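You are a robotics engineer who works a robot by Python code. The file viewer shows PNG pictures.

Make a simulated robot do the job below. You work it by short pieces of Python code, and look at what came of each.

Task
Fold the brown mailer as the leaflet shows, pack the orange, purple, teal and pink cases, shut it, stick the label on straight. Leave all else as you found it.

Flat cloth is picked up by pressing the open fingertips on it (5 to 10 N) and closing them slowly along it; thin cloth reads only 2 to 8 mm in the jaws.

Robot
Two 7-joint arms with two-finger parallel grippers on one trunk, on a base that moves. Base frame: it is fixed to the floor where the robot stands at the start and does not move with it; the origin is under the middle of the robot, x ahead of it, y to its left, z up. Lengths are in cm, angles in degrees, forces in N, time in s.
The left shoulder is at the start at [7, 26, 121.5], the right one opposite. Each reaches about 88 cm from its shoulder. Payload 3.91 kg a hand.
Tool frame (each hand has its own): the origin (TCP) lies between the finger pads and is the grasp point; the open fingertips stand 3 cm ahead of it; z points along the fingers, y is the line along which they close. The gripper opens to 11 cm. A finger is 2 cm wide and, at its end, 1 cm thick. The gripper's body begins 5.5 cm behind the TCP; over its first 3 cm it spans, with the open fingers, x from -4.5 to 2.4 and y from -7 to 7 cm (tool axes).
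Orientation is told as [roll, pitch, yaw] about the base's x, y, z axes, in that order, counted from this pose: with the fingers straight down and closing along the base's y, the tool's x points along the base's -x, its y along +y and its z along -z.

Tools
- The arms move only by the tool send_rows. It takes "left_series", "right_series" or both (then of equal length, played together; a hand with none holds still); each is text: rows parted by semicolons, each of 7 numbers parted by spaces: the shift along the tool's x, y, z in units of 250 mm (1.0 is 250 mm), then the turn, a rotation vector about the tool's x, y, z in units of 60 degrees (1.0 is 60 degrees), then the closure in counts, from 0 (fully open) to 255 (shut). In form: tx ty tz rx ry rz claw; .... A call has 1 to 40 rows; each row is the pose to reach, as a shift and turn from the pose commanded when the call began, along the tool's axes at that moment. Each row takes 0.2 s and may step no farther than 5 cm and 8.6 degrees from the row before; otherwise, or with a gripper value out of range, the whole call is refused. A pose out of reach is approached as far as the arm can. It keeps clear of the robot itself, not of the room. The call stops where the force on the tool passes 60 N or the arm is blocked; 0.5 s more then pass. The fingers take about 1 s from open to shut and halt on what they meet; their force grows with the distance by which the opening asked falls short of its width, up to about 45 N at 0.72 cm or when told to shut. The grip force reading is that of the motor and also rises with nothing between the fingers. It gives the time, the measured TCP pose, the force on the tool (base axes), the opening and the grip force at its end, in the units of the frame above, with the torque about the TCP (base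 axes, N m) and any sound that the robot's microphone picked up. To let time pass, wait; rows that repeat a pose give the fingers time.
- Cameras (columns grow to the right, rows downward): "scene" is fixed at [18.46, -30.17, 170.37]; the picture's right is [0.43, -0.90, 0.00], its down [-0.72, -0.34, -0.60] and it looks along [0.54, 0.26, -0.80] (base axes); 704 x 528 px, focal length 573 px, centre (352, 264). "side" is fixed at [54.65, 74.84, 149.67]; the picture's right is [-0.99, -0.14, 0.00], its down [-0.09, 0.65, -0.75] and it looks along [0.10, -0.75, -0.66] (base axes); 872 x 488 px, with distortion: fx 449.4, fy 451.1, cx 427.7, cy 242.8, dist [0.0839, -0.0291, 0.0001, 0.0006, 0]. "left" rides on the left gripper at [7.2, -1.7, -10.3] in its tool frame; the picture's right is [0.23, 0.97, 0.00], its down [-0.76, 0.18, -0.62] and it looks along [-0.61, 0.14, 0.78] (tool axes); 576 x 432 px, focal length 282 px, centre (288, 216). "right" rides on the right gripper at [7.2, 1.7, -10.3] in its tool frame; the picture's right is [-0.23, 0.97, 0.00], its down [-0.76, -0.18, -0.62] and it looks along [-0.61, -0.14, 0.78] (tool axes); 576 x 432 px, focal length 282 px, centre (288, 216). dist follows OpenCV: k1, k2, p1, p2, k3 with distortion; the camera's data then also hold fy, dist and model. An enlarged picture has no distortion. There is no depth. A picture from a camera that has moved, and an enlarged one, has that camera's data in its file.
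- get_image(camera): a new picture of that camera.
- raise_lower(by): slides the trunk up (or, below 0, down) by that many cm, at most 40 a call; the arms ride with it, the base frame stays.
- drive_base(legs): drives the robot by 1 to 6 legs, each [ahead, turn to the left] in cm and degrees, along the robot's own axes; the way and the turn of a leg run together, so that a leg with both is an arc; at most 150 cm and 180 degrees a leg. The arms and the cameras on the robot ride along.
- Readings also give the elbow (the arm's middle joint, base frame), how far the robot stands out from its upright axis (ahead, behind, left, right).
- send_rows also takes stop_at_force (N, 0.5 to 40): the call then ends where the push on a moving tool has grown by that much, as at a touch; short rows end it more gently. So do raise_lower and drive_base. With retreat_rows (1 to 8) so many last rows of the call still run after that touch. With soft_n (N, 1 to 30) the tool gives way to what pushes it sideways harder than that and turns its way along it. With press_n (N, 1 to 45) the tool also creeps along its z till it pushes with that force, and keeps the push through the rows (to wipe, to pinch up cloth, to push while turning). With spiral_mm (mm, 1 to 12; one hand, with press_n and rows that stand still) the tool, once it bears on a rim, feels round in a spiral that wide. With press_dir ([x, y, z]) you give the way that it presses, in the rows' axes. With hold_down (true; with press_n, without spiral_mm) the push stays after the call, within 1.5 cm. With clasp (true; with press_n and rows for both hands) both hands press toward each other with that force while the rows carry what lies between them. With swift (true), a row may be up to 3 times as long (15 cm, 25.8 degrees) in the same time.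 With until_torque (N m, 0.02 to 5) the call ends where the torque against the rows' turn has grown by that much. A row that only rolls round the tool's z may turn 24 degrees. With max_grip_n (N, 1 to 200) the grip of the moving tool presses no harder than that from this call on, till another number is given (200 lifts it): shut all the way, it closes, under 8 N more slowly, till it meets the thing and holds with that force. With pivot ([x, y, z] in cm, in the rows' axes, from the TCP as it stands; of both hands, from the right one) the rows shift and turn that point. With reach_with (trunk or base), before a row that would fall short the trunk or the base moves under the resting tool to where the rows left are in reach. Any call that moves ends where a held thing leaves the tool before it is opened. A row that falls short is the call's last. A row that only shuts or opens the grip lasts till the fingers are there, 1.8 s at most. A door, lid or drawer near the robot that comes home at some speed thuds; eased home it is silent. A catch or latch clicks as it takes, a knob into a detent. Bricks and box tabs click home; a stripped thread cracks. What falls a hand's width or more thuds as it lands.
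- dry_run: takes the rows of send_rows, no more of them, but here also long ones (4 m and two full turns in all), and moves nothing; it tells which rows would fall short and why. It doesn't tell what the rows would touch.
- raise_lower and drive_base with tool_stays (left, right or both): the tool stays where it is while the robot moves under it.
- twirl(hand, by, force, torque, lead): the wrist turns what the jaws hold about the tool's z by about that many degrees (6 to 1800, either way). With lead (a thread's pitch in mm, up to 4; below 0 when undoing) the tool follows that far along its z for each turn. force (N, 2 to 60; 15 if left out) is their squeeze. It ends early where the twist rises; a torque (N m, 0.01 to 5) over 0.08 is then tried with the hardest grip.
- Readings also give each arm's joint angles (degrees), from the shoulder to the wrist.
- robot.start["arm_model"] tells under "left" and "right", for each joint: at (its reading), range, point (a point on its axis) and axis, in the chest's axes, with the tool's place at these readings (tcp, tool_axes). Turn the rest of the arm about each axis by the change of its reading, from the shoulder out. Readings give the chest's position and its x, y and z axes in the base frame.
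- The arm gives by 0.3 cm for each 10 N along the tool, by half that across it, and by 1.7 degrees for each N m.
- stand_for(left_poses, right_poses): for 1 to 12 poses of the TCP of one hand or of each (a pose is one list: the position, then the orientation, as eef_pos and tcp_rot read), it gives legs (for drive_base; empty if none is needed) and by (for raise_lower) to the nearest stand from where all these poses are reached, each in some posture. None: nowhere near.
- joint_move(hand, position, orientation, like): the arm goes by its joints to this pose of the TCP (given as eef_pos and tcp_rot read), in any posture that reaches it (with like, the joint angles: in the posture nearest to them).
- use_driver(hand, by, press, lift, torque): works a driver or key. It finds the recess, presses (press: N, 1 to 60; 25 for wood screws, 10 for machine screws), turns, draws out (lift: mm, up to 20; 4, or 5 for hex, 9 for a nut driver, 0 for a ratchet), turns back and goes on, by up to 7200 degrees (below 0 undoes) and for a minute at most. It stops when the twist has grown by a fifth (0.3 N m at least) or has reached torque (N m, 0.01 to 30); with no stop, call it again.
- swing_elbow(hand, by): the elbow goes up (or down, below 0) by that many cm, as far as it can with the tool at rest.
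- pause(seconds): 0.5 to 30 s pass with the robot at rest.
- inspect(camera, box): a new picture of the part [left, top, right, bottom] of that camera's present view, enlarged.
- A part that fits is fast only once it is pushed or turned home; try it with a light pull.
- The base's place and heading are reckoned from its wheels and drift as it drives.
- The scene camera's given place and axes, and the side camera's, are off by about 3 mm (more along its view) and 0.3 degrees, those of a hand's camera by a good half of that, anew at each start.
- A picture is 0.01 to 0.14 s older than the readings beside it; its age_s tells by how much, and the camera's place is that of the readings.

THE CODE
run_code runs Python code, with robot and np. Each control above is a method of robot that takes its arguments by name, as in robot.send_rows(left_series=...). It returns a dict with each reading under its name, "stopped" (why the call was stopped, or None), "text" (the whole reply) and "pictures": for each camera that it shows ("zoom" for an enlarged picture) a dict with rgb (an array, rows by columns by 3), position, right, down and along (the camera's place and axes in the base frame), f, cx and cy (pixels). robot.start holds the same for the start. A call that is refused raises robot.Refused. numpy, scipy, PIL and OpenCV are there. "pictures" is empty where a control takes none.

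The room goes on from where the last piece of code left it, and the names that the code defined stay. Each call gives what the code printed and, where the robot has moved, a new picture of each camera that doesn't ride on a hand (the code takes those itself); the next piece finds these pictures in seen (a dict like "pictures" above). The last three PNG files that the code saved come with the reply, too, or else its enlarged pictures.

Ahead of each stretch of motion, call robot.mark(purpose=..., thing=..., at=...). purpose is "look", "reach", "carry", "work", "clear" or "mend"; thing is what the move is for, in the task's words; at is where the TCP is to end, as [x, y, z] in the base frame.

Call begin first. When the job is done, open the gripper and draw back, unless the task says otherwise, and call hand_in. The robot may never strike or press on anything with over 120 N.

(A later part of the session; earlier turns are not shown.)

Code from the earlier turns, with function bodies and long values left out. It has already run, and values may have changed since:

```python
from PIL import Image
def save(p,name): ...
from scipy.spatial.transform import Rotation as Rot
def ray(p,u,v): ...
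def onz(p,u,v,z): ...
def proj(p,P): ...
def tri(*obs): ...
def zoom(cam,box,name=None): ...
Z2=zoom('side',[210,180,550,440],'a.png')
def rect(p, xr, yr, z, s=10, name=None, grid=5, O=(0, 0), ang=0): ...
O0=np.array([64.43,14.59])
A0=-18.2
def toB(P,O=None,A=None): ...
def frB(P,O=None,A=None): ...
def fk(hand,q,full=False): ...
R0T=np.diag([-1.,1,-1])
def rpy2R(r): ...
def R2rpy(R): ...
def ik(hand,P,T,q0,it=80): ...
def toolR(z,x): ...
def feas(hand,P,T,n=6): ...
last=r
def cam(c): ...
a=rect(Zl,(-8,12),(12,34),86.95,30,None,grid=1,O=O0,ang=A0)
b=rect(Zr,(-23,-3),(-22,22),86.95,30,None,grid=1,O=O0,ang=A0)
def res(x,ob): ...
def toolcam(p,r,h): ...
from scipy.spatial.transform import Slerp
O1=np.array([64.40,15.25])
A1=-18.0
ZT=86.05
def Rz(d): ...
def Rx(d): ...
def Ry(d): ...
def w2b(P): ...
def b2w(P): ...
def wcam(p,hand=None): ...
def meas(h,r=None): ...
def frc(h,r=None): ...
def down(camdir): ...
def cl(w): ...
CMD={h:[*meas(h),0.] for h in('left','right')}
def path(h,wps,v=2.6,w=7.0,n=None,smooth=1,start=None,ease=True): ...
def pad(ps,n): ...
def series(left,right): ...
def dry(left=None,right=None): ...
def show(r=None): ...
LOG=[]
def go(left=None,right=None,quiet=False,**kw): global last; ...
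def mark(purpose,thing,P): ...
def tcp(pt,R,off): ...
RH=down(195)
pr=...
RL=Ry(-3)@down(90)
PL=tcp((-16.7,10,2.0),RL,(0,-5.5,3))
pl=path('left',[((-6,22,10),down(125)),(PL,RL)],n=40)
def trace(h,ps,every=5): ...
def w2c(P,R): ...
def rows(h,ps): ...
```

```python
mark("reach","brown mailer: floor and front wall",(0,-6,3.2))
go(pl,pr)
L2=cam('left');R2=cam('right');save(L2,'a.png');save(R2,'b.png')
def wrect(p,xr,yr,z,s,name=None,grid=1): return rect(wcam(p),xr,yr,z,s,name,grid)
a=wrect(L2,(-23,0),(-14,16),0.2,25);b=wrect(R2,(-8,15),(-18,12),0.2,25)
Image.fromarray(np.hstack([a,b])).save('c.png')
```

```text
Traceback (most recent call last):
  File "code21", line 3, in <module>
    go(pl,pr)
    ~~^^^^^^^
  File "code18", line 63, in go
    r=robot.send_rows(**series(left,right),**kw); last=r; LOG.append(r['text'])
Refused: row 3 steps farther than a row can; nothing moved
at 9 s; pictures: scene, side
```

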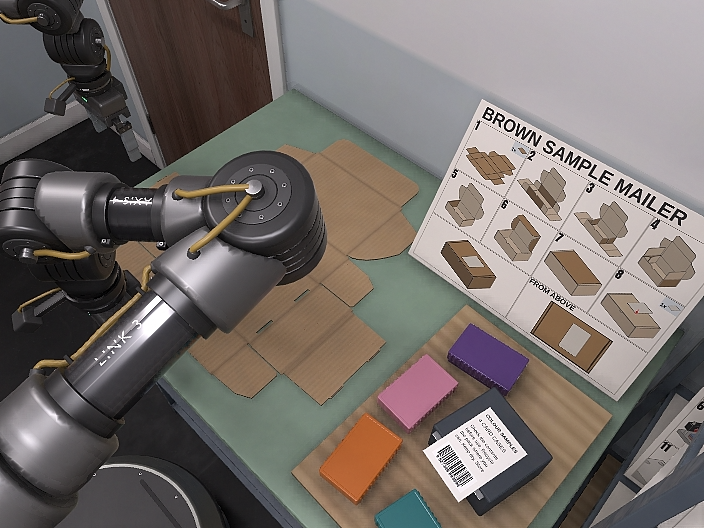

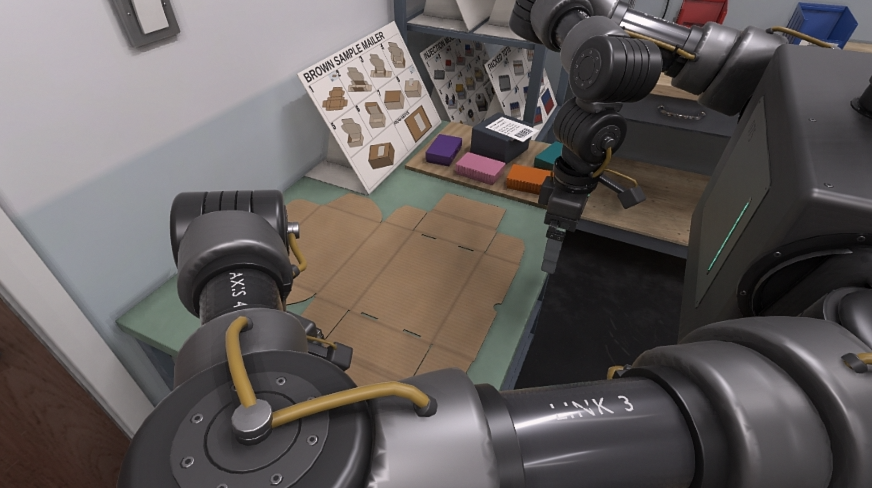

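```python
RH=down(180)
pl=path('left',[((1,20,10.5),RH,cl(9.5)),((1,6.3,5.2),RH,cl(8))],n=36)
trace('left',pl,12); 
q=np.array(last['left_joint angles'])
for P in [(1,20,8),(1,6.3,3.2),(-6,8.8,3.2)]:
    q,ok=ik('left',*w2c(P,RH),q);print(P,ok,q.round())
RR=Ry(-3)@down(-90); print(RR.round(2))
PR=tcp((-16.7,-10,2.0),RR,(0,5.5,3)); print(PR)
pr=path('right',[((-18,-9,13),down(90)),((-14,-10,10),down(0)),(PR,RR)],w=8.2,n=36)
trace('right',pr,12)
dry(pl,pr)
```

```text
1 True [ 100.   44. -103.   94.  -84.    7.  139.]
13 True [  98.   33. -100.   96.  -83.    6.  154.]
25 True [  95.   19. -100.   92.  -82.    5.  163.]
36 True [  92.    8. -101.   83.  -80.    3.  165.]
(1, 20, 8) True [  95.   27. -101.   95.  -81.    4.  158.]
(1, 6.3, 3.2) True [  90.    7. -102.   81.  -78.    2.  165.]
(-6, 8.8, 3.2) False [ 85.  15. -95.  99. -84.  -4. 172.]
[[ 0.   -1.    0.05]
 [-1.   -0.    0.  ]
 [ 0.   -0.05 -1.  ]]
[-11.36454543 -10.           5.28373636]
1 True [ 102.    5.  -87.  140.  -84.   11. -133.]
13 True [ 99.  11. -91. 133. -84.   7. -53.]
25 True [ 95.  14. -95. 125. -84.   2.  30.]
36 True [ 90.  14. -98. 119. -84.  -7. 104.]
every row is in reach
at 9 s; pictures: scene, side
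```

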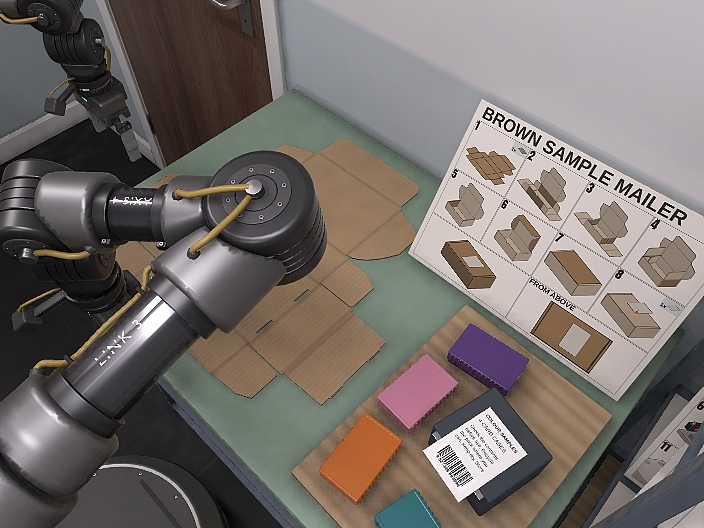

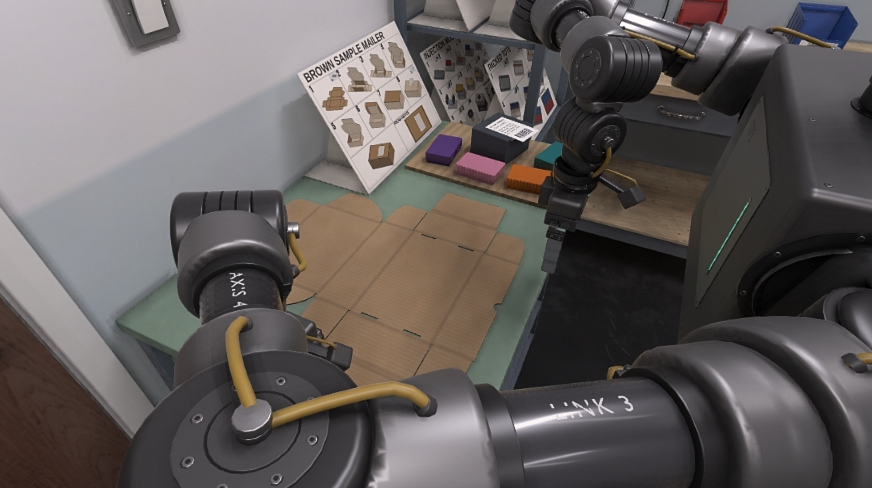

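```python
RH=down(170)
pl=path('left',[((0.5,20,10.5),down(175),cl(9.5)),((0.5,6.3,5.2),RH,cl(8))],n=36)
mark("reach","brown mailer: floor and front wall",(0.5,6.3,3.2))
go(pl,pr)
L2=cam('left');R2=cam('right');save(L2,'a.png');save(R2,'b.png')
def wrect(p,xr,yr,z,s,name=None,grid=1): return rect(wcam(p),xr,yr,z,s,name,grid)
a=wrect(L2,(-8,15),(-10,20),0.2,25);b=wrect(R2,(-23,0),(-18,12),0.2,25)
Image.fromarray(np.hstack([a,b])).save('c.png')
```

```text
left P [0.44 6.28 5.27] err [-0.06 -0.02  0.07] rerr [ 0.1 -0.   0.2] F [ 0.4 -0.1  0.5] T [-0.02 -0.02 -0.02] w 8.11 gf 0.1 q [97, 6, -111, 86, -71, 8, 160]
right P [-11.46 -10.15   5.05] err [-0.09 -0.15 -0.23] rerr [-0.1  0.2 -0.1] F [-0.5 -0.4 -0.3] T [ 0.01 -0.02 -0.01] w 11.02 gf 0.0 q [100, 11, -113, 120, -67, -4, 106]
t 16.5 chest z 121.57 stopped: None ["left joints allow a turn about the tool's z of: [350.0, -10.0]", "right joints allow a turn about the tool's z of: [60.0, -280.0]"]
at 17 s; pictures: scene, side, a.png, b.png, c.png
```

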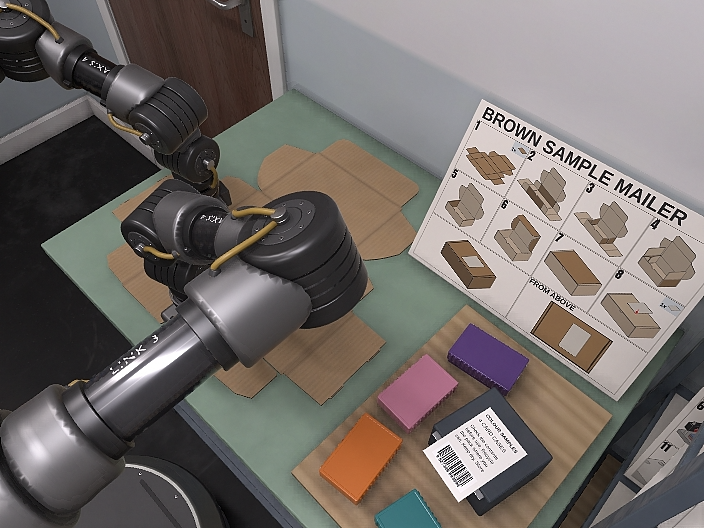

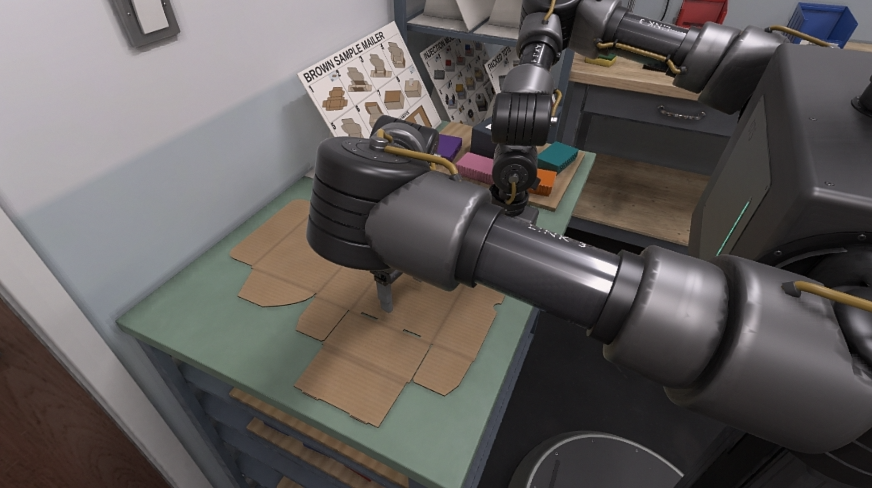

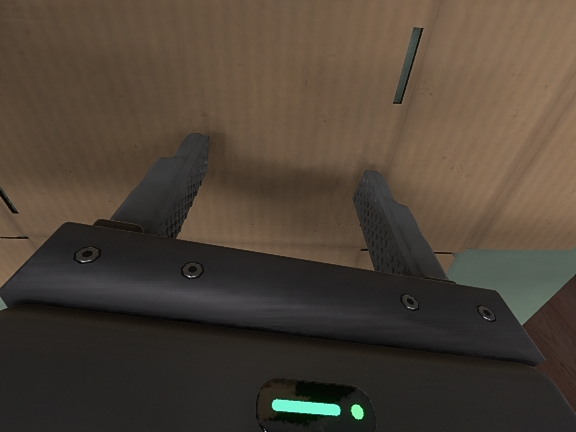

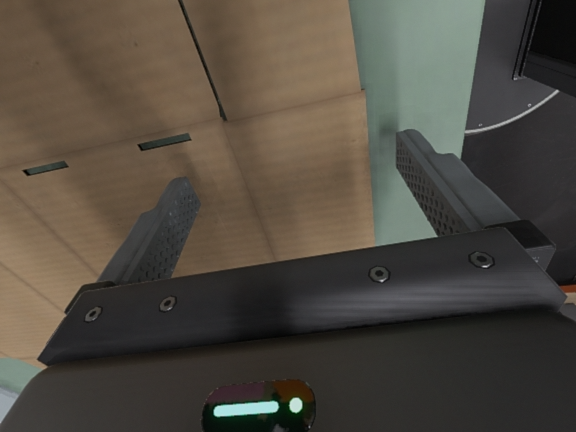

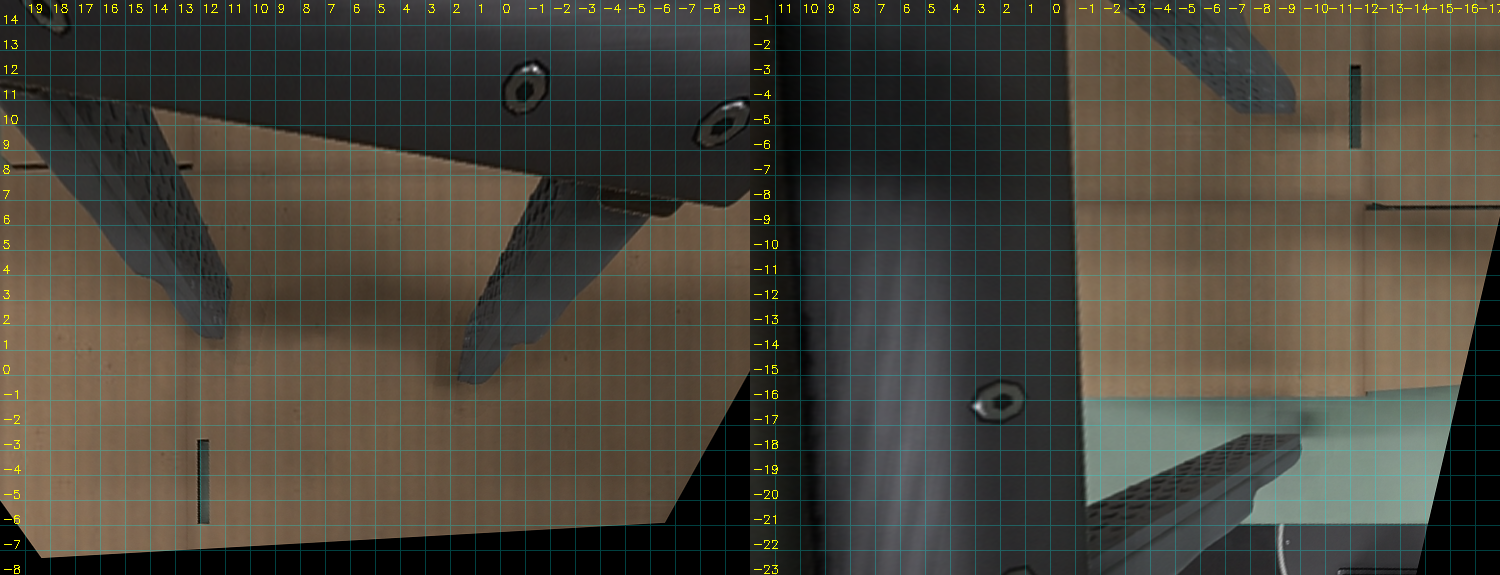

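```python
mark("work","brown mailer: hold the floor down",(0.5,6.3,3.2))
P,R,c=CMD['left']
pl=path('left',[((0.5,6.3,4.1),None,None,0.45),((0.5,6.3,2.4),None,None,0.2)],smooth=0,ease=False)
go(pl,stop_at_force=4)
P,R,c=CMD['left']
go([(P,R,c)]*5,press_n=20,hold_down=True)
```

```text
left P [0.53 6.25 3.33] err [0. 0. 0.] rerr [0. 0. 0.] F [ 0.3 -0.7  0.8] T [-0.03  0.    0.01] w 8.11 gf 0.5 q [95, 6, -112, 85, -70, 7, 159]
right P [-11.47 -10.15   5.06] err [-0.11 -0.15 -0.22] rerr [-0.   0.2  0.1] F [-0.8 -0.2  0.1] T [ 0.03 -0.01 -0.03] w 11.02 gf 0.2 q [100, 11, -113, 120, -67, -4, 106]
t 19.0 chest z 121.57 stopped: stopped in row 10 (left hand): the force on the tool changed by as much as was asked; the commanded pose now lies on the row's line, as far along as the tool got ["left joints allow a turn about the tool's z of: [350.0, -10.0]", "stopped in row 10 (left hand): the force on the tool changed by as much as was asked; the commanded pose now lies on the row's line, as far along as the tool got"]
left P [0.52 6.25 3.31] err [0. 0. 0.] rerr [0. 0. 0.] F [-0.3  2.6 21.8] T [ 0.02  0.05 -0.02] w 8.11 gf 0.1 q [95, 6, -112, 85, -70, 6, 159]
right P [-11.6  -10.09   5.21] err [-0.24 -0.09 -0.07] rerr [-0.1  0.1  0.1] F [ 0.5 -0.  -0.2] T [0.01 0.01 0.  ] w 11.02 gf 0.0 q [100, 11, -113, 120, -67, -4, 106]
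t 20.1 chest z 121.61 stopped: None ['left_mean force: [-0.04, 2.03, 15.65]', 'right_mean force: [0.02, 0.17, 0.19]', "left joints allow a turn about the tool's z of: [350.0, -20.0]"]
at 20 s; pictures: scene, side
```

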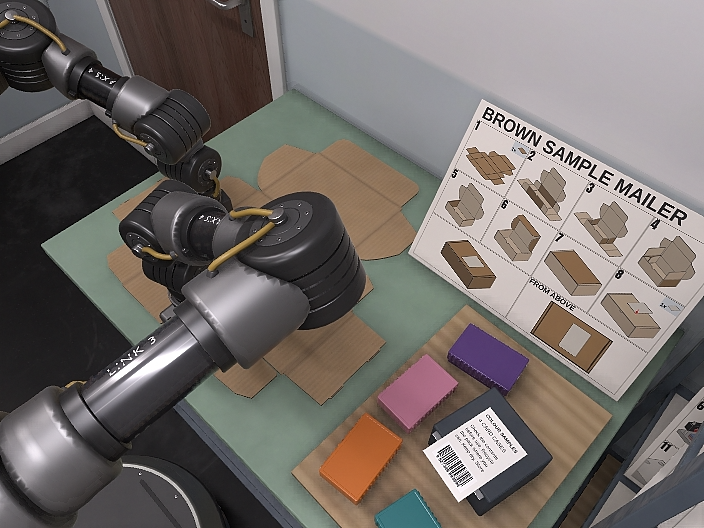

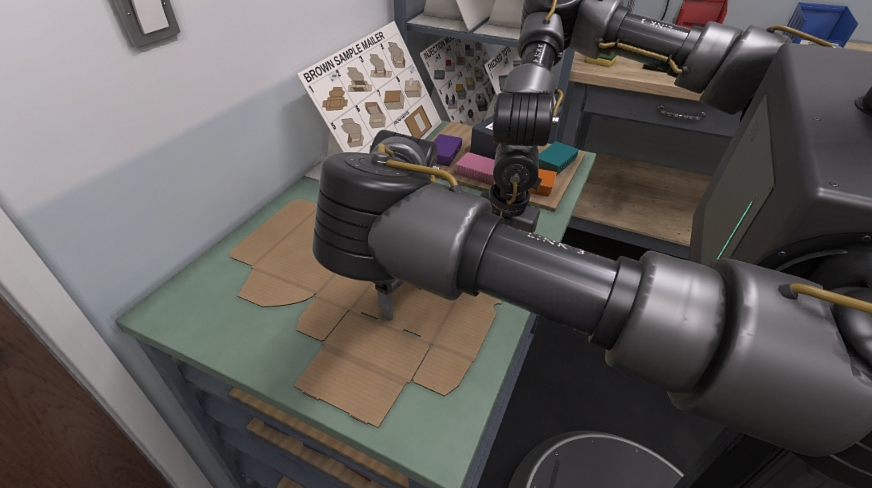

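```python
mark("reach","brown mailer: front wall",(-10.6,-10,3.4))
P,R,c=CMD['right']
pr=path('right',[((-11.0,-10,4.0),None,None,0.45),((-11.0,-10,2.8),None,None,0.12)],smooth=0,ease=False)
go(None,pr,stop_at_force=3)
save(zoom('right',[320,80,480,200]),'a.png')
```

```text
left P [0.52 6.25 3.31] err [0. 0. 0.] rerr [0. 0. 0.] F [-0.2  3.3 20.1] T [ 0.02  0.12 -0.06] w 8.11 gf 0.0 q [95, 6, -112, 85, -70, 6, 159]
right P [-11.13  -9.98   3.33] err [0. 0. 0.] rerr [0. 0. 0.] F [-0.3  0.2  1.4] T [-0.    0.07  0.01] w 11.02 gf 0.1 q [98, 11, -114, 117, -67, -6, 104]
t 22.8 chest z 121.6 stopped: stopped in row 11 (right hand): the force on the tool changed by as much as was asked; the commanded pose now lies on the row's line, as far along as the tool got ["right joints allow a turn about the tool's z of: [70.0, -280.0]", "stopped in row 11 (right hand): the force on the tool changed by as much as was asked; the commanded pose now lies on the row's line, as far along as the tool got"]
at 23 s; pictures: scene, side, a.png
```

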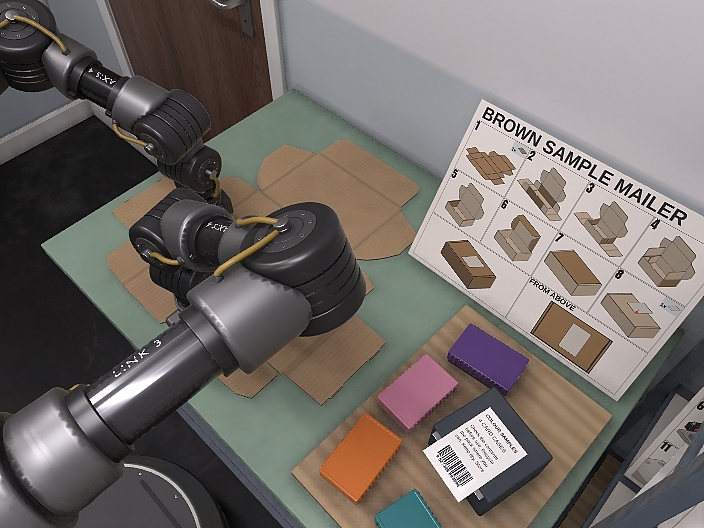

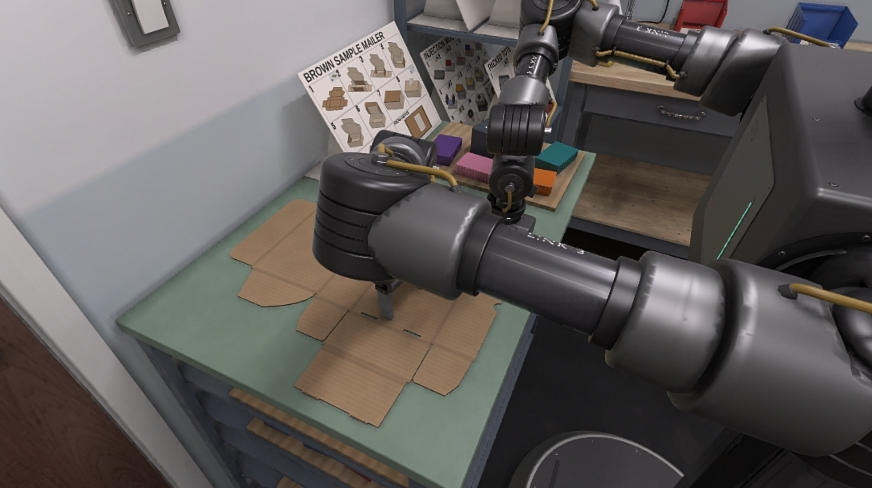

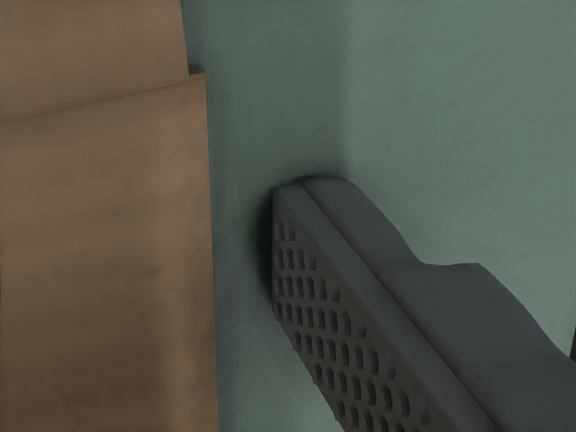

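```python
P,R,c=CMD['right']
pr=path('right',[(P+[0.45,0,0.0],None,None,0.2),(P+[1.2,0,0.0],None,None,0.08)],smooth=0,ease=False)
go(None,pr,stop_at_force=5)
save(zoom('right',[320,80,480,200]),'a.png')
P,R=meas('right'); print(P+R@[0,5.5,3])
```

```text
left P [0.55 6.23 3.32] err [ 0.03 -0.02  0.01] rerr [-0.1  0.  -0. ] F [-0.   2.4 19.2] T [0.01 0.09 0.03] w 8.07 gf 0.1 q [95, 6, -111, 85, -70, 6, 159]
right P [-10.21 -10.18   3.24] err [0. 0. 0.] rerr [0. 0. 0.] F [-0.6 -0.9  0. ] T [-0.01  0.02  0.03] w 11.02 gf 0.0 q [98, 11, -114, 115, -67, -5, 102]
t 25.9 chest z 121.61 stopped: stopped in row 12 (right hand): the force on the tool changed by as much as was asked; the commanded pose now lies on the row's line, as far along as the tool got ["right joints allow a turn about the tool's z of: [70.0, -280.0]", "stopped in row 12 (right hand): the force on the tool changed by as much as was asked; the commanded pose now lies on the row's line, as far along as the tool got"]
[-1.55765605e+01 -1.02087308e+01  2.95363505e-03]
at 26 s; pictures: scene, side, a.png
```

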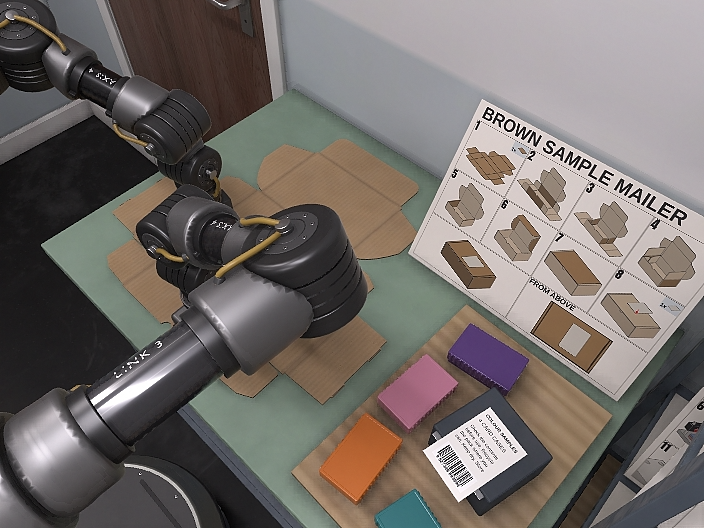

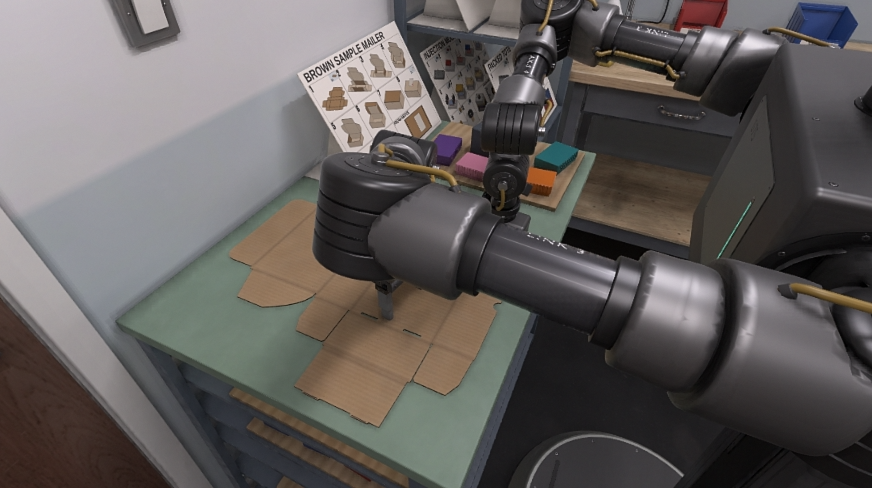

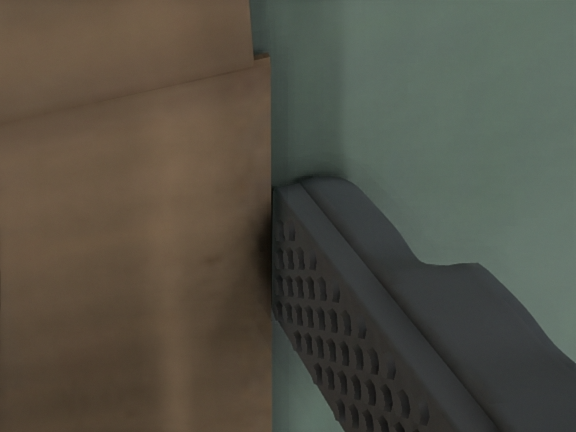

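```python
L3=cam('left');R3=cam('right');S3=cam('scene');D3=cam('side')
a=wrect(L3,(-8,15),(-10,20),0.3,25);b=wrect(R3,(-23,0),(-18,12),0.3,25)
Image.fromarray(np.hstack([a,b])).save('a.png')
Zs=zoom('side',[210,180,550,440])
a=rect(Z2,(-20,42),(-5,32),86.95,14,None,grid=2,O=O0,ang=A0);b=rect(Zs,(-20,42),(-5,32),86.95,14,None,grid=2,O=O0,ang=A0)
Image.fromarray(np.hstack([a,b])).save('b.png')
```

```text
at 26 s; pictures: a.png, b.png
```

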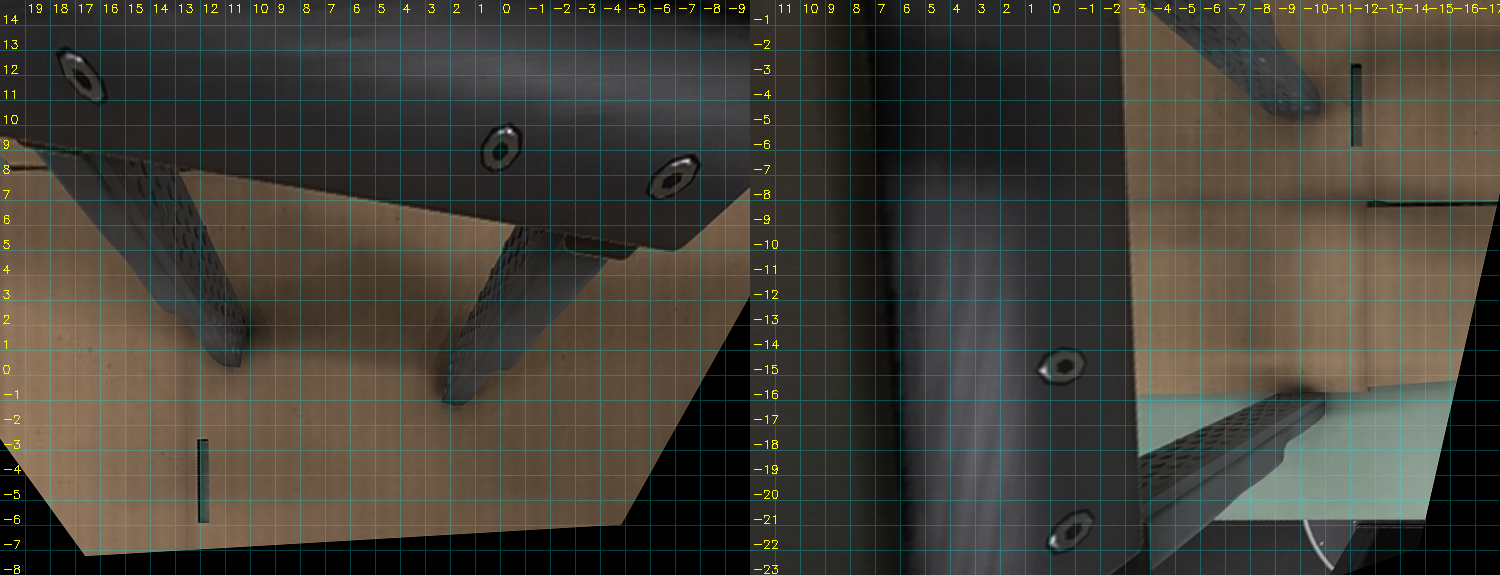

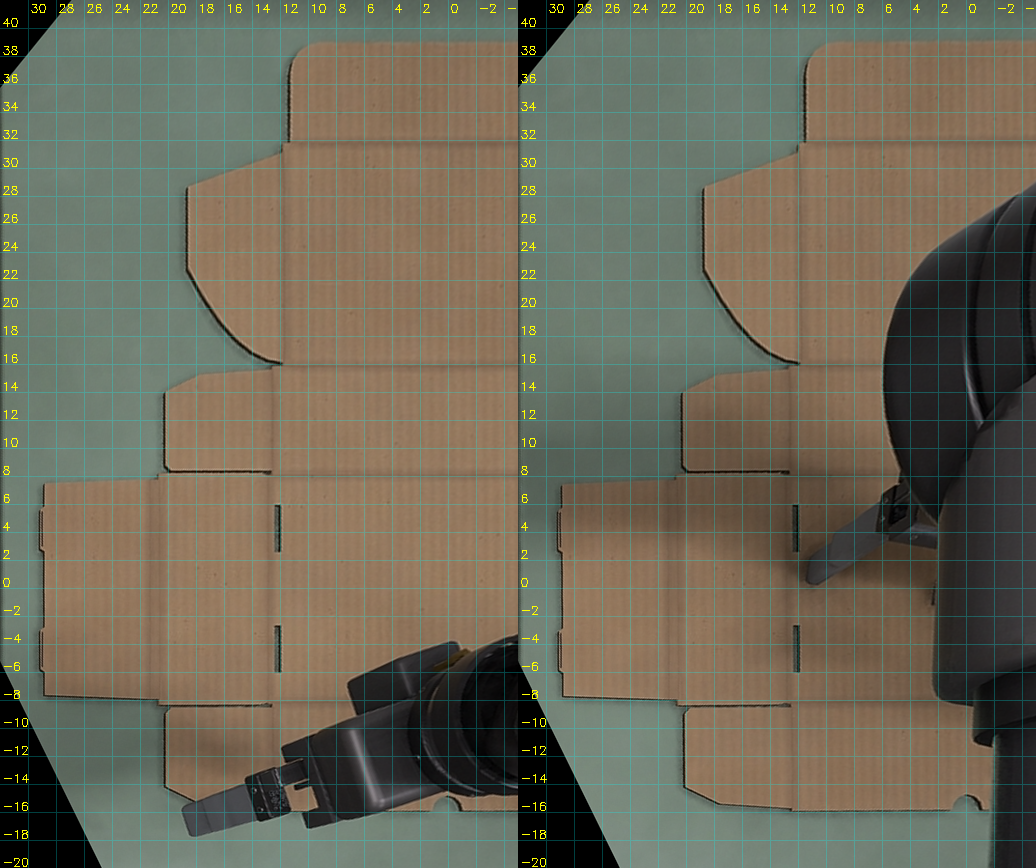

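```python
P,R,c=CMD['right']; Pe=P.copy(); RRc=R.copy()
L=7.8
def arcF(th,rad): return Pe+[L-rad*np.cos(np.radians(th)),0,rad*np.sin(np.radians(th))]
ps=[(arcF(0,L-0.07),R,c),(arcF(0,L-0.14),R,c)]+[(arcF(t,L-0.15),R,c) for t in (0.5,1.5,3.5,6,9,12.5,16,20,24,27,28)]
mark("work","brown mailer: fold up the front wall",arcF(28,L))
go(None,ps,stop_at_force=14)
save(cam('right'),'a.png');save(cam('left'),'b.png')
```

```text
left P [0.57 6.22 3.32] err [ 0.04 -0.03  0.01] rerr [-0.1  0.   0.1] F [ 1.1  2.2 20.8] T [0.02 0.06 0.13] w 8.07 gf 0.0 q [95, 6, -111, 84, -70, 6, 159]
right P [-9.01 -9.95  6.81] err [ 0.16  0.23 -0.02] rerr [ 0.  -0.2 -0.1] F [-1.2 -0.2  0. ] T [-0.03 -0.01  0.02] w 11.02 gf 0.1 q [102, 12, -112, 115, -68, 0, 101]
t 29.5 chest z 121.61 stopped: None ["right joints allow a turn about the tool's z of: [70.0, -280.0]"]
at 30 s; pictures: scene, side, a.png, b.png
```

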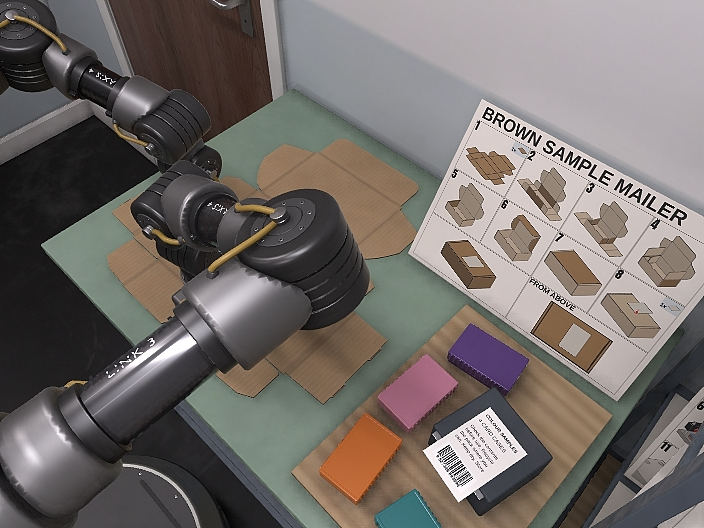

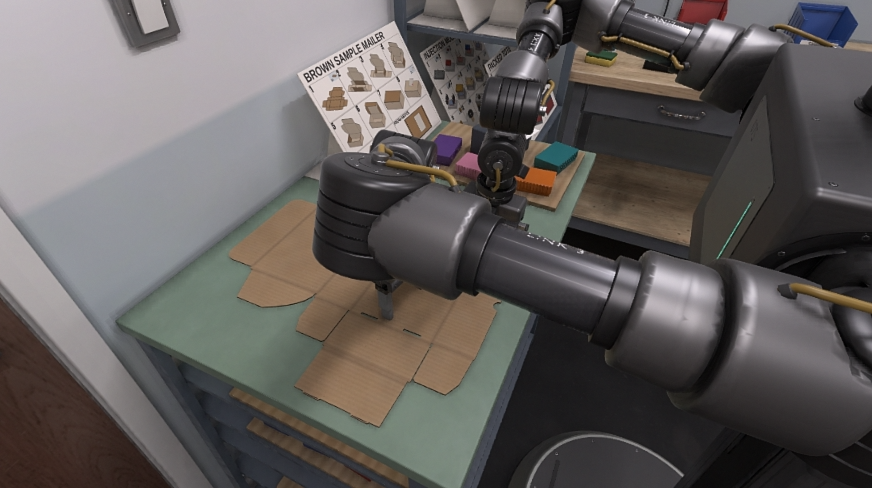

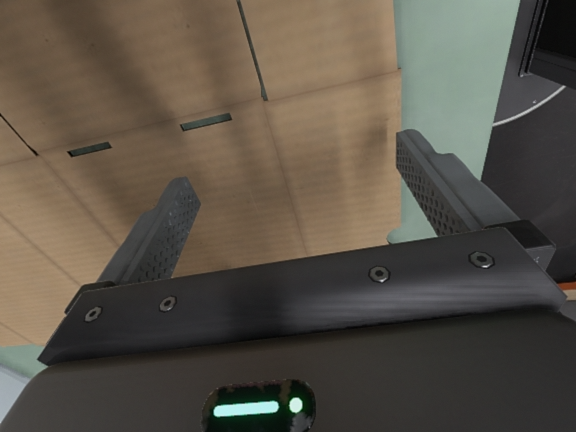

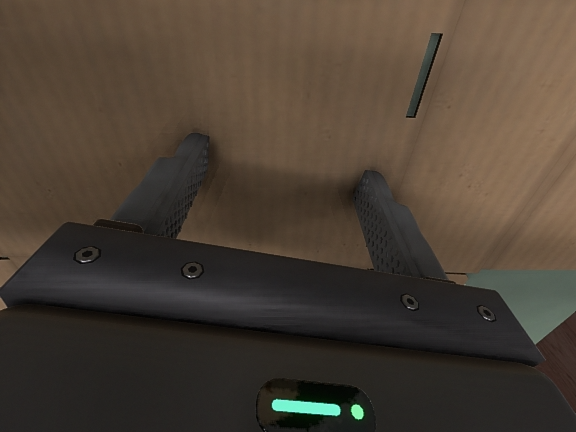

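```python
R4=cam('right')
wrect(R4,(-23,0),(-20,8),0.3,30,'a.png')
Zs2=zoom('side',[380,280,520,410],'b.png')
save(zoom('right',[230,40,480,260]),'c.png')
```

```text
at 30 s; pictures: a.png, b.png, c.png
```

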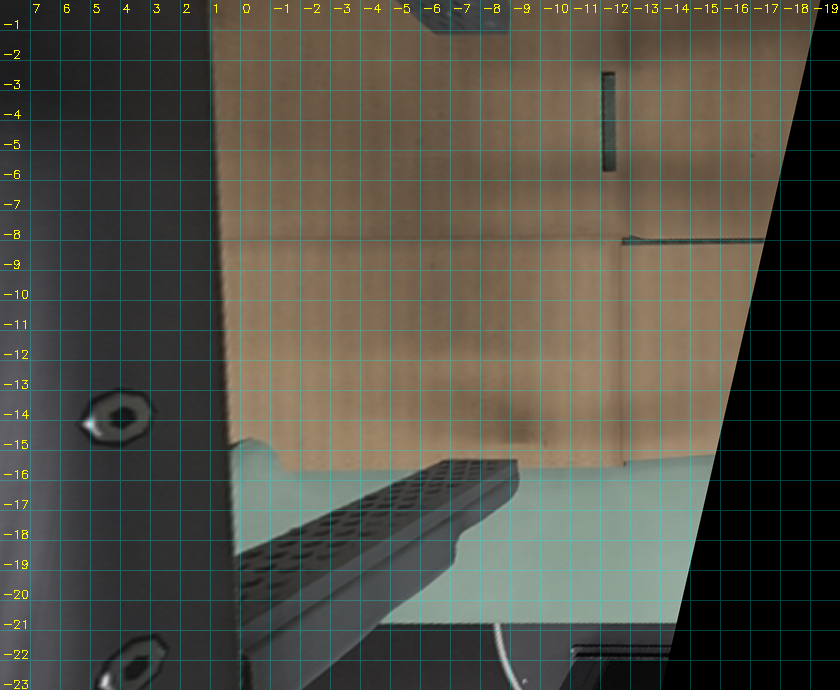

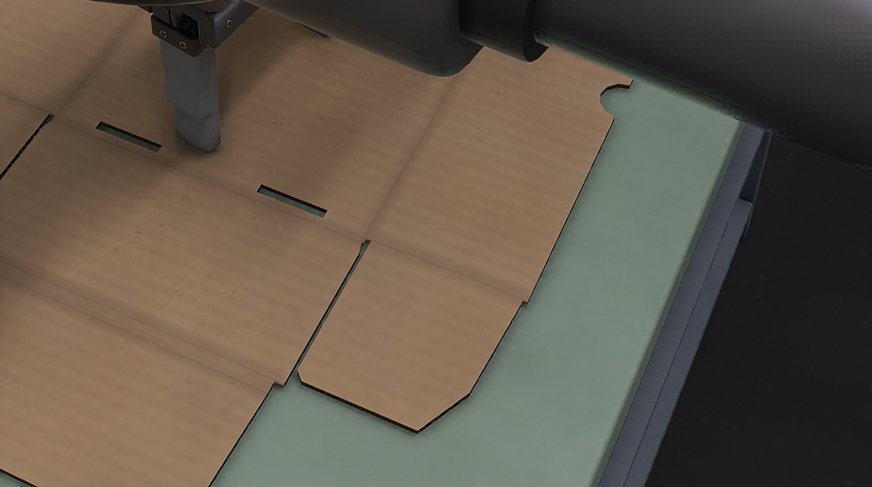

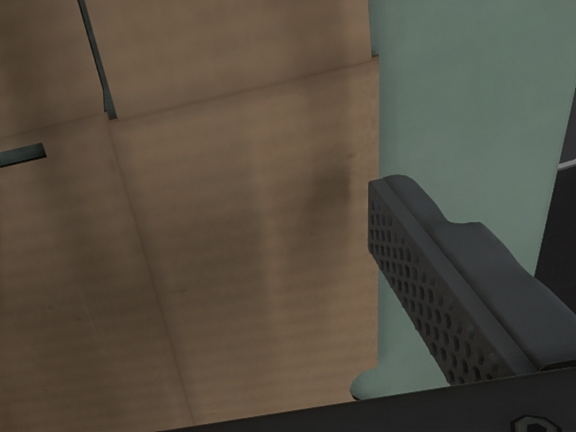

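```python
P,R,c=CMD['left']; P=meas('left')[0]; CMD['left'][0]=P
pl=[(P,R,c)]*2+path('left',[(P+[-7.5,2.5,0],)],v=0.8,smooth=0)
dry(pl)
mark("carry","brown mailer: slide the front wall over the table's edge",P+[-7.5,2.5,0])
go(pl,press_n=10,hold_down=True)
R5=cam('right');L5=cam('left')
a=wrect(L5,(-16,7),(-10,20),0.3,25);b=wrect(R5,(-25,3),(-18,8),0.3,25)
Image.fromarray(a).save('a.png');Image.fromarray(b).save('b.png')
```

```text
every row is in reach
left P [-6.88  8.58  3.32] err [0. 0. 0.] rerr [0. 0. 0.] F [ 4.4 -0.9 11.3] T [-0.08 -0.02 -0.06] w 8.07 gf 0.2 q [94, 13, -108, 106, -72, -1, 173]
right P [ -8.96 -10.04   6.66] err [ 0.21  0.15 -0.17] rerr [ 0.  -0.1 -0.1] F [-0.6  0.8 -0.3] T [-0.08 -0.02  0.01] w 11.02 gf 0.1 q [102, 12, -112, 115, -68, 0, 101]
t 32.6 chest z 121.53 stopped: None ["left joints allow a turn about the tool's z of: [350.0, 0.0]"]
at 33 s; pictures: scene, side, a.png, b.png
```

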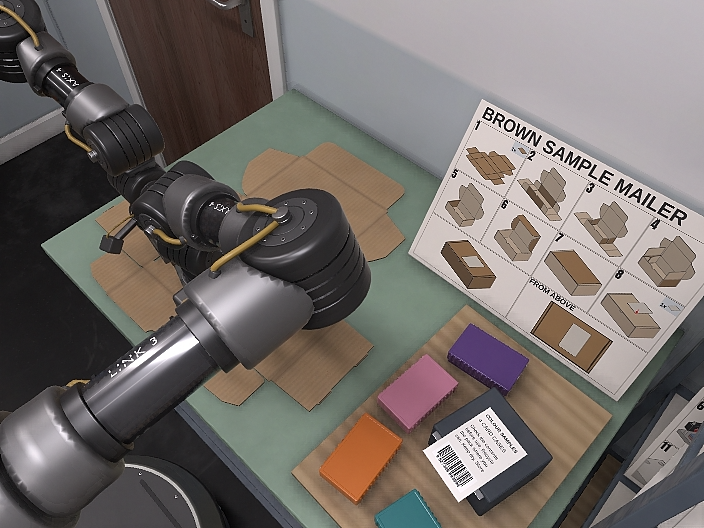

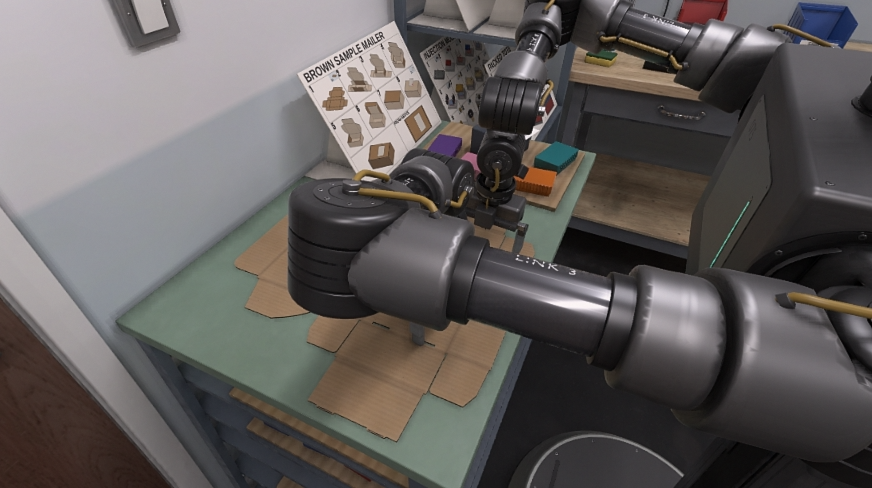

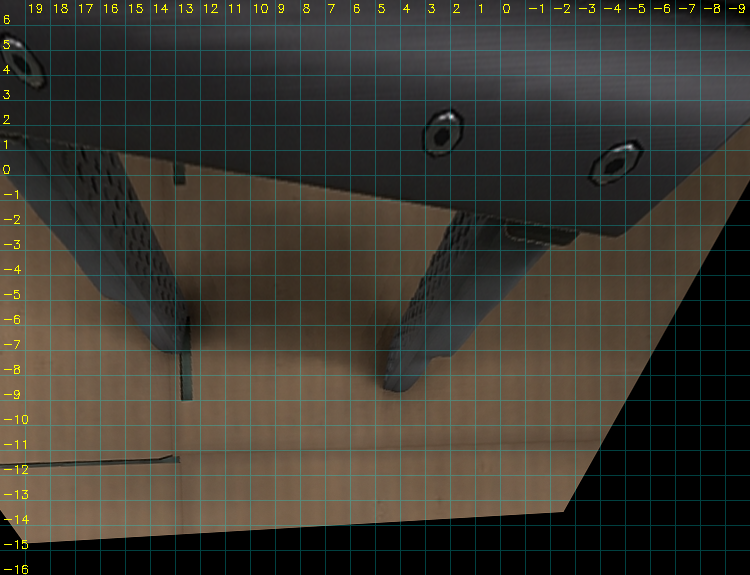

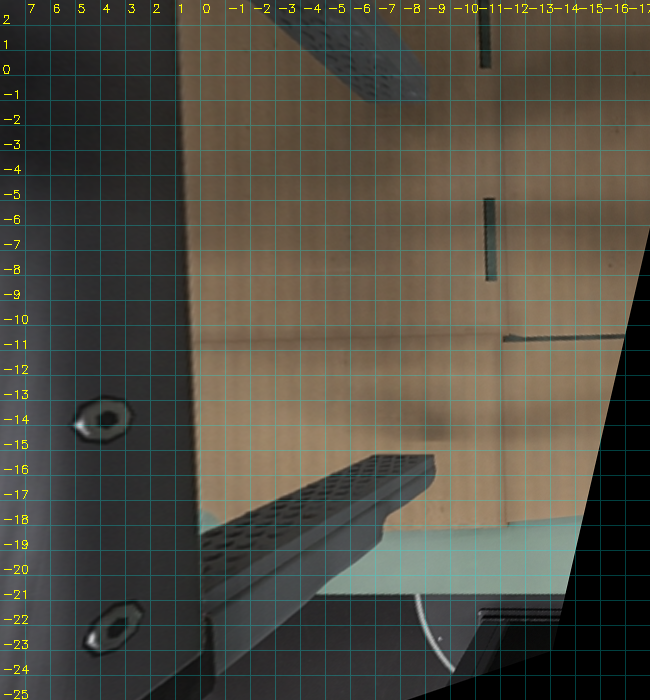

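```python
BC=np.array([-2.58,0.66,0]);BA=1.95
def bx(P): return BC+Rz(BA)@np.array(P,float)
def xb(P): return Rz(-BA)@(np.array(P,float)-BC)
def bR(R): return Rz(BA)@R
P,R,c=CMD['left']
pl=path('left',[(P+[0.4,-0.3,0.9],),(bx((0.3,4.9,4.3)),bR(down(166))),(bx((0.7,4.6,3.6)),)],v=1.0)
RR=bR(Ry(-3)@down(-90))
Pp=bx((-16.25,-10.8,0.45))
pr=path('right',[(tcp(Pp+[-0.3,0,1.3],RR,(0,5.5,3)),RR),(tcp(Pp,RR,(0,5.5,3)),)],v=0.9)
dry(pl,pr)
mark("mend","brown mailer: front wall",pr[-1][0])
go(pl,pr)
P,R,c=CMD['left']
go([(P,R,c)]*7,press_n=35,hold_down=True)
save(zoom('right',[320,80,480,200]),'a.png')
```

```text
every row is in reach
left P [-2.03  5.57  3.24] err [ 0.01  0.28 -0.36] rerr [0.  0.2 0.2] F [ 0.5 -0.6  2.6] T [-0.05 -0.02  0.01] w 8.07 gf 0.1 q [95, 6, -112, 91, -69, 5, 163]
right P [-12.97 -10.26   3.47] err [ 0.15  0.24 -0.26] rerr [ 0.1  0.  -0.3] F [-0.  -0.5 -0.3] T [-0.01  0.02  0.03] w 11.02 gf 0.0 q [98, 11, -113, 122, -68, -8, 107]
t 35.5 chest z 121.57 stopped: None ["left joints allow a turn about the tool's z of: [350.0, -10.0]", "right joints allow a turn about the tool's z of: [60.0, -280.0]"]
left P [-2.05  5.57  3.22] err [0. 0. 0.] rerr [0. 0. 0.] F [-1.2  3.8 31.9] T [ 0.04  0.06 -0.04] w 8.07 gf 0.0 q [95, 6, -112, 90, -69, 5, 163]
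right P [-13.3  -10.5    3.62] err [-0.17  0.   -0.11] rerr [ 0.1 -0.4 -0.2] F [0.4 0.3 0.4] T [ 0.01  0.03 -0.01] w 11.02 gf 0.0 q [98, 11, -113, 122, -68, -8, 107]
t 37.1 chest z 121.65 stopped: None ['left_mean force: [0.05, 3.38, 28.07]', 'right_mean force: [-0.06, 0.12, -0.16]', "left joints allow a turn about the tool's z of: [350.0, -10.0]"]
at 37 s; pictures: scene, side, a.png
```

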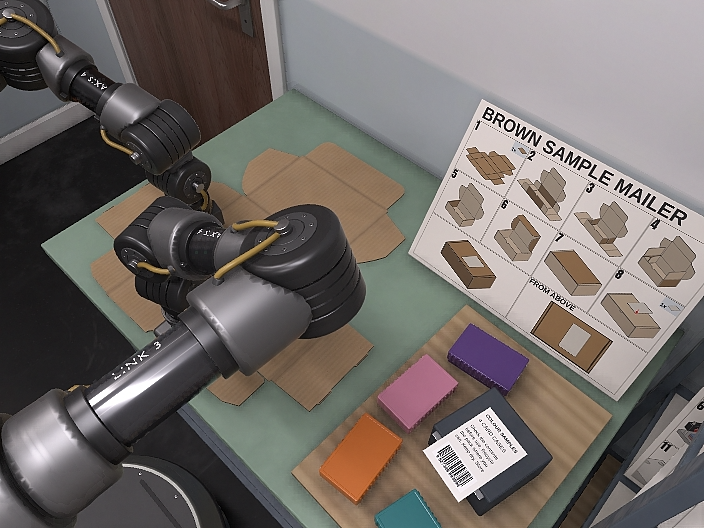

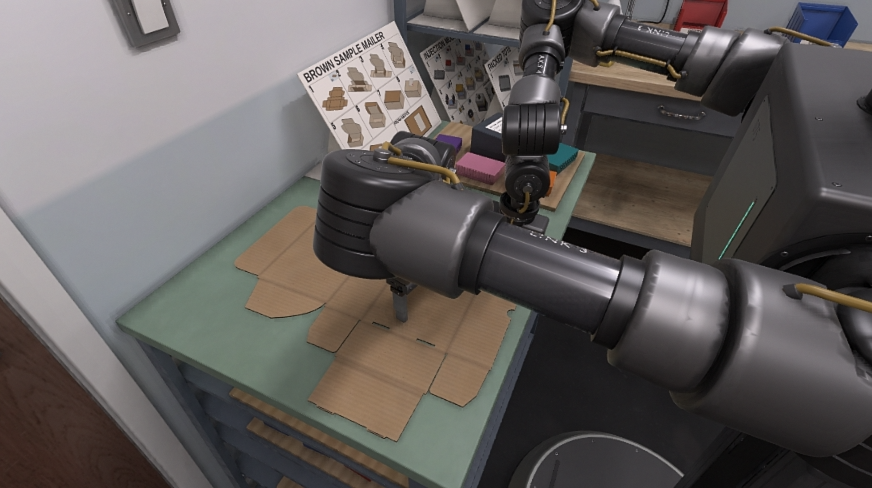

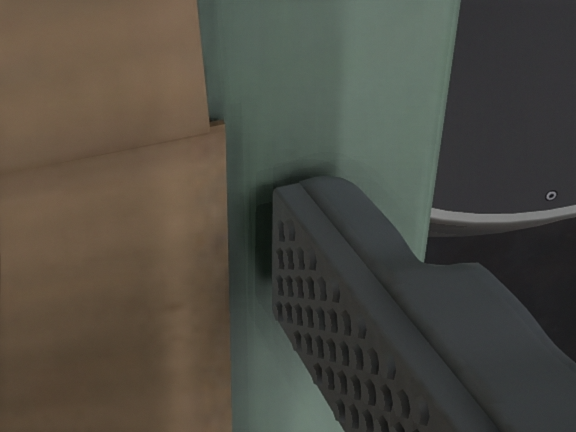

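```python
def cmd_from_meas(h):
    P,R=meas(h);F=frc(h); 
    if np.linalg.norm(F)<2: return P
    z=R[:,2]; return P-0.015*F-0.015*(F@z)*z
def go(left=None,right=None,quiet=False,**kw):
    global last
    r=robot.send_rows(**series(left,right),**kw); last=r; LOG.append(r['text'])
    for h,ps in(('left',left),('right',right)):
        if ps:
            P,R=meas(h)
            if r['stopped'] or 'press_n' in kw or 'soft_n' in kw or np.linalg.norm(cmd_from_meas(h)-ps[-1][0])>0.8:
                Rc=min((p[1] for p in ps[::-1]),key=lambda M:Rot.from_matrix(M@R.T).magnitude())
                if np.degrees(Rot.from_matrix(Rc@R.T).magnitude())>1.5: Rc=R
                CMD[h]=[cmd_from_meas(h),Rc,ps[-1][2]]
            else: CMD[h]=[np.array(ps[-1][0],float),ps[-1][1],ps[-1][2]]
    if not quiet: show()
    return r
def show(r=None):
    r=last if r is None else r
    for h in('left','right'):
        P,R=meas(h,r); print(h,'box',xb(P).round(2),'err',(P-CMD[h][0]).round(2),'rerr',np.degrees(Rot.from_matrix(R@CMD[h][1].T).as_rotvec()).round(1),'F',frc(h,r).round(1),'T',(Rz(-A1)@np.array(r[h+'_torque'])).round(2),'w',r[h+'_gripper_width'],'gf',r[h+'_gripper_force'],'q',np.round(r[h+'_joint angles']).astype(int).tolist())
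        if h+'_mean force' in r: print('   mean F',(Rz(-A1)@np.array(r[h+'_mean force'])).round(2))
    known=('t:','left_','right_','trunk travel','robot x','stands out','chest ','left joints','right joints','stopped in')
    print('t',r['t'],'chest z',r['chest position'][2],'stopped:',(r['stopped'] or '')[:110],[l for l in r['text'].split('\n') if not l.startswith(known)])
CMD['left'][0]=cmd_from_meas('left')
P,R,c=CMD['right']
mark("work","brown mailer: fold up the front wall",P+[0,0,-0.4])
go(None,path('right',[(P+[0,0,-0.8],)],v=0.1,smooth=0,ease=False),stop_at_force=3)
P,R,c=CMD['right']
go(None,[(P,R,cl(9.0))]*4,max_grip_n=4)
save(zoom('right',[280,80,440,200]),'a.png')
```

```text
left box [0.7  4.89 3.22] err [-0.02  0.06  0.96] rerr [0. 0. 0.] F [-1.3  4.5 34.7] T [ 0.08  0.09 -0.04] w 8.07 gf 0.0 q [95, 6, -112, 90, -69, 5, 163]
right box [-11.13 -10.65   3.32] err [0. 0. 0.] rerr [ 0.1 -0.4 -0.2] F [ 0.2 -0.6 -0.2] T [-0.01  0.03 -0.02] w 11.02 gf 0.0 q [97, 11, -114, 122, -68, -9, 107]
t 39.1 chest z 121.65 stopped: stopped in row 7 (right hand): the force on the tool changed by as much as was asked; the commanded pose now l []
left box [0.71 4.87 3.22] err [-0.    0.04  0.96] rerr [-0.  -0.1 -0. ] F [ 0.4  3.2 33.2] T [0.04 0.03 0.  ] w 8.07 gf 0.1 q [95, 6, -112, 90, -69, 5, 163]
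   mean F [-0.15  4.28 33.77]
right box [-11.42 -10.66   3.25] err [-0.29 -0.02 -0.07] rerr [-0.   0.1  0.1] F [-6.8  0.4 -0.7] T [-0.01  0.2   0.02] w 9.06 gf 3.1 q [97, 11, -114, 122, -68, -8, 107]
   mean F [-3.04 -0.18 -0.14]
t 41.2 chest z 121.65 stopped:  []
at 41 s; pictures: scene, side, a.png
```

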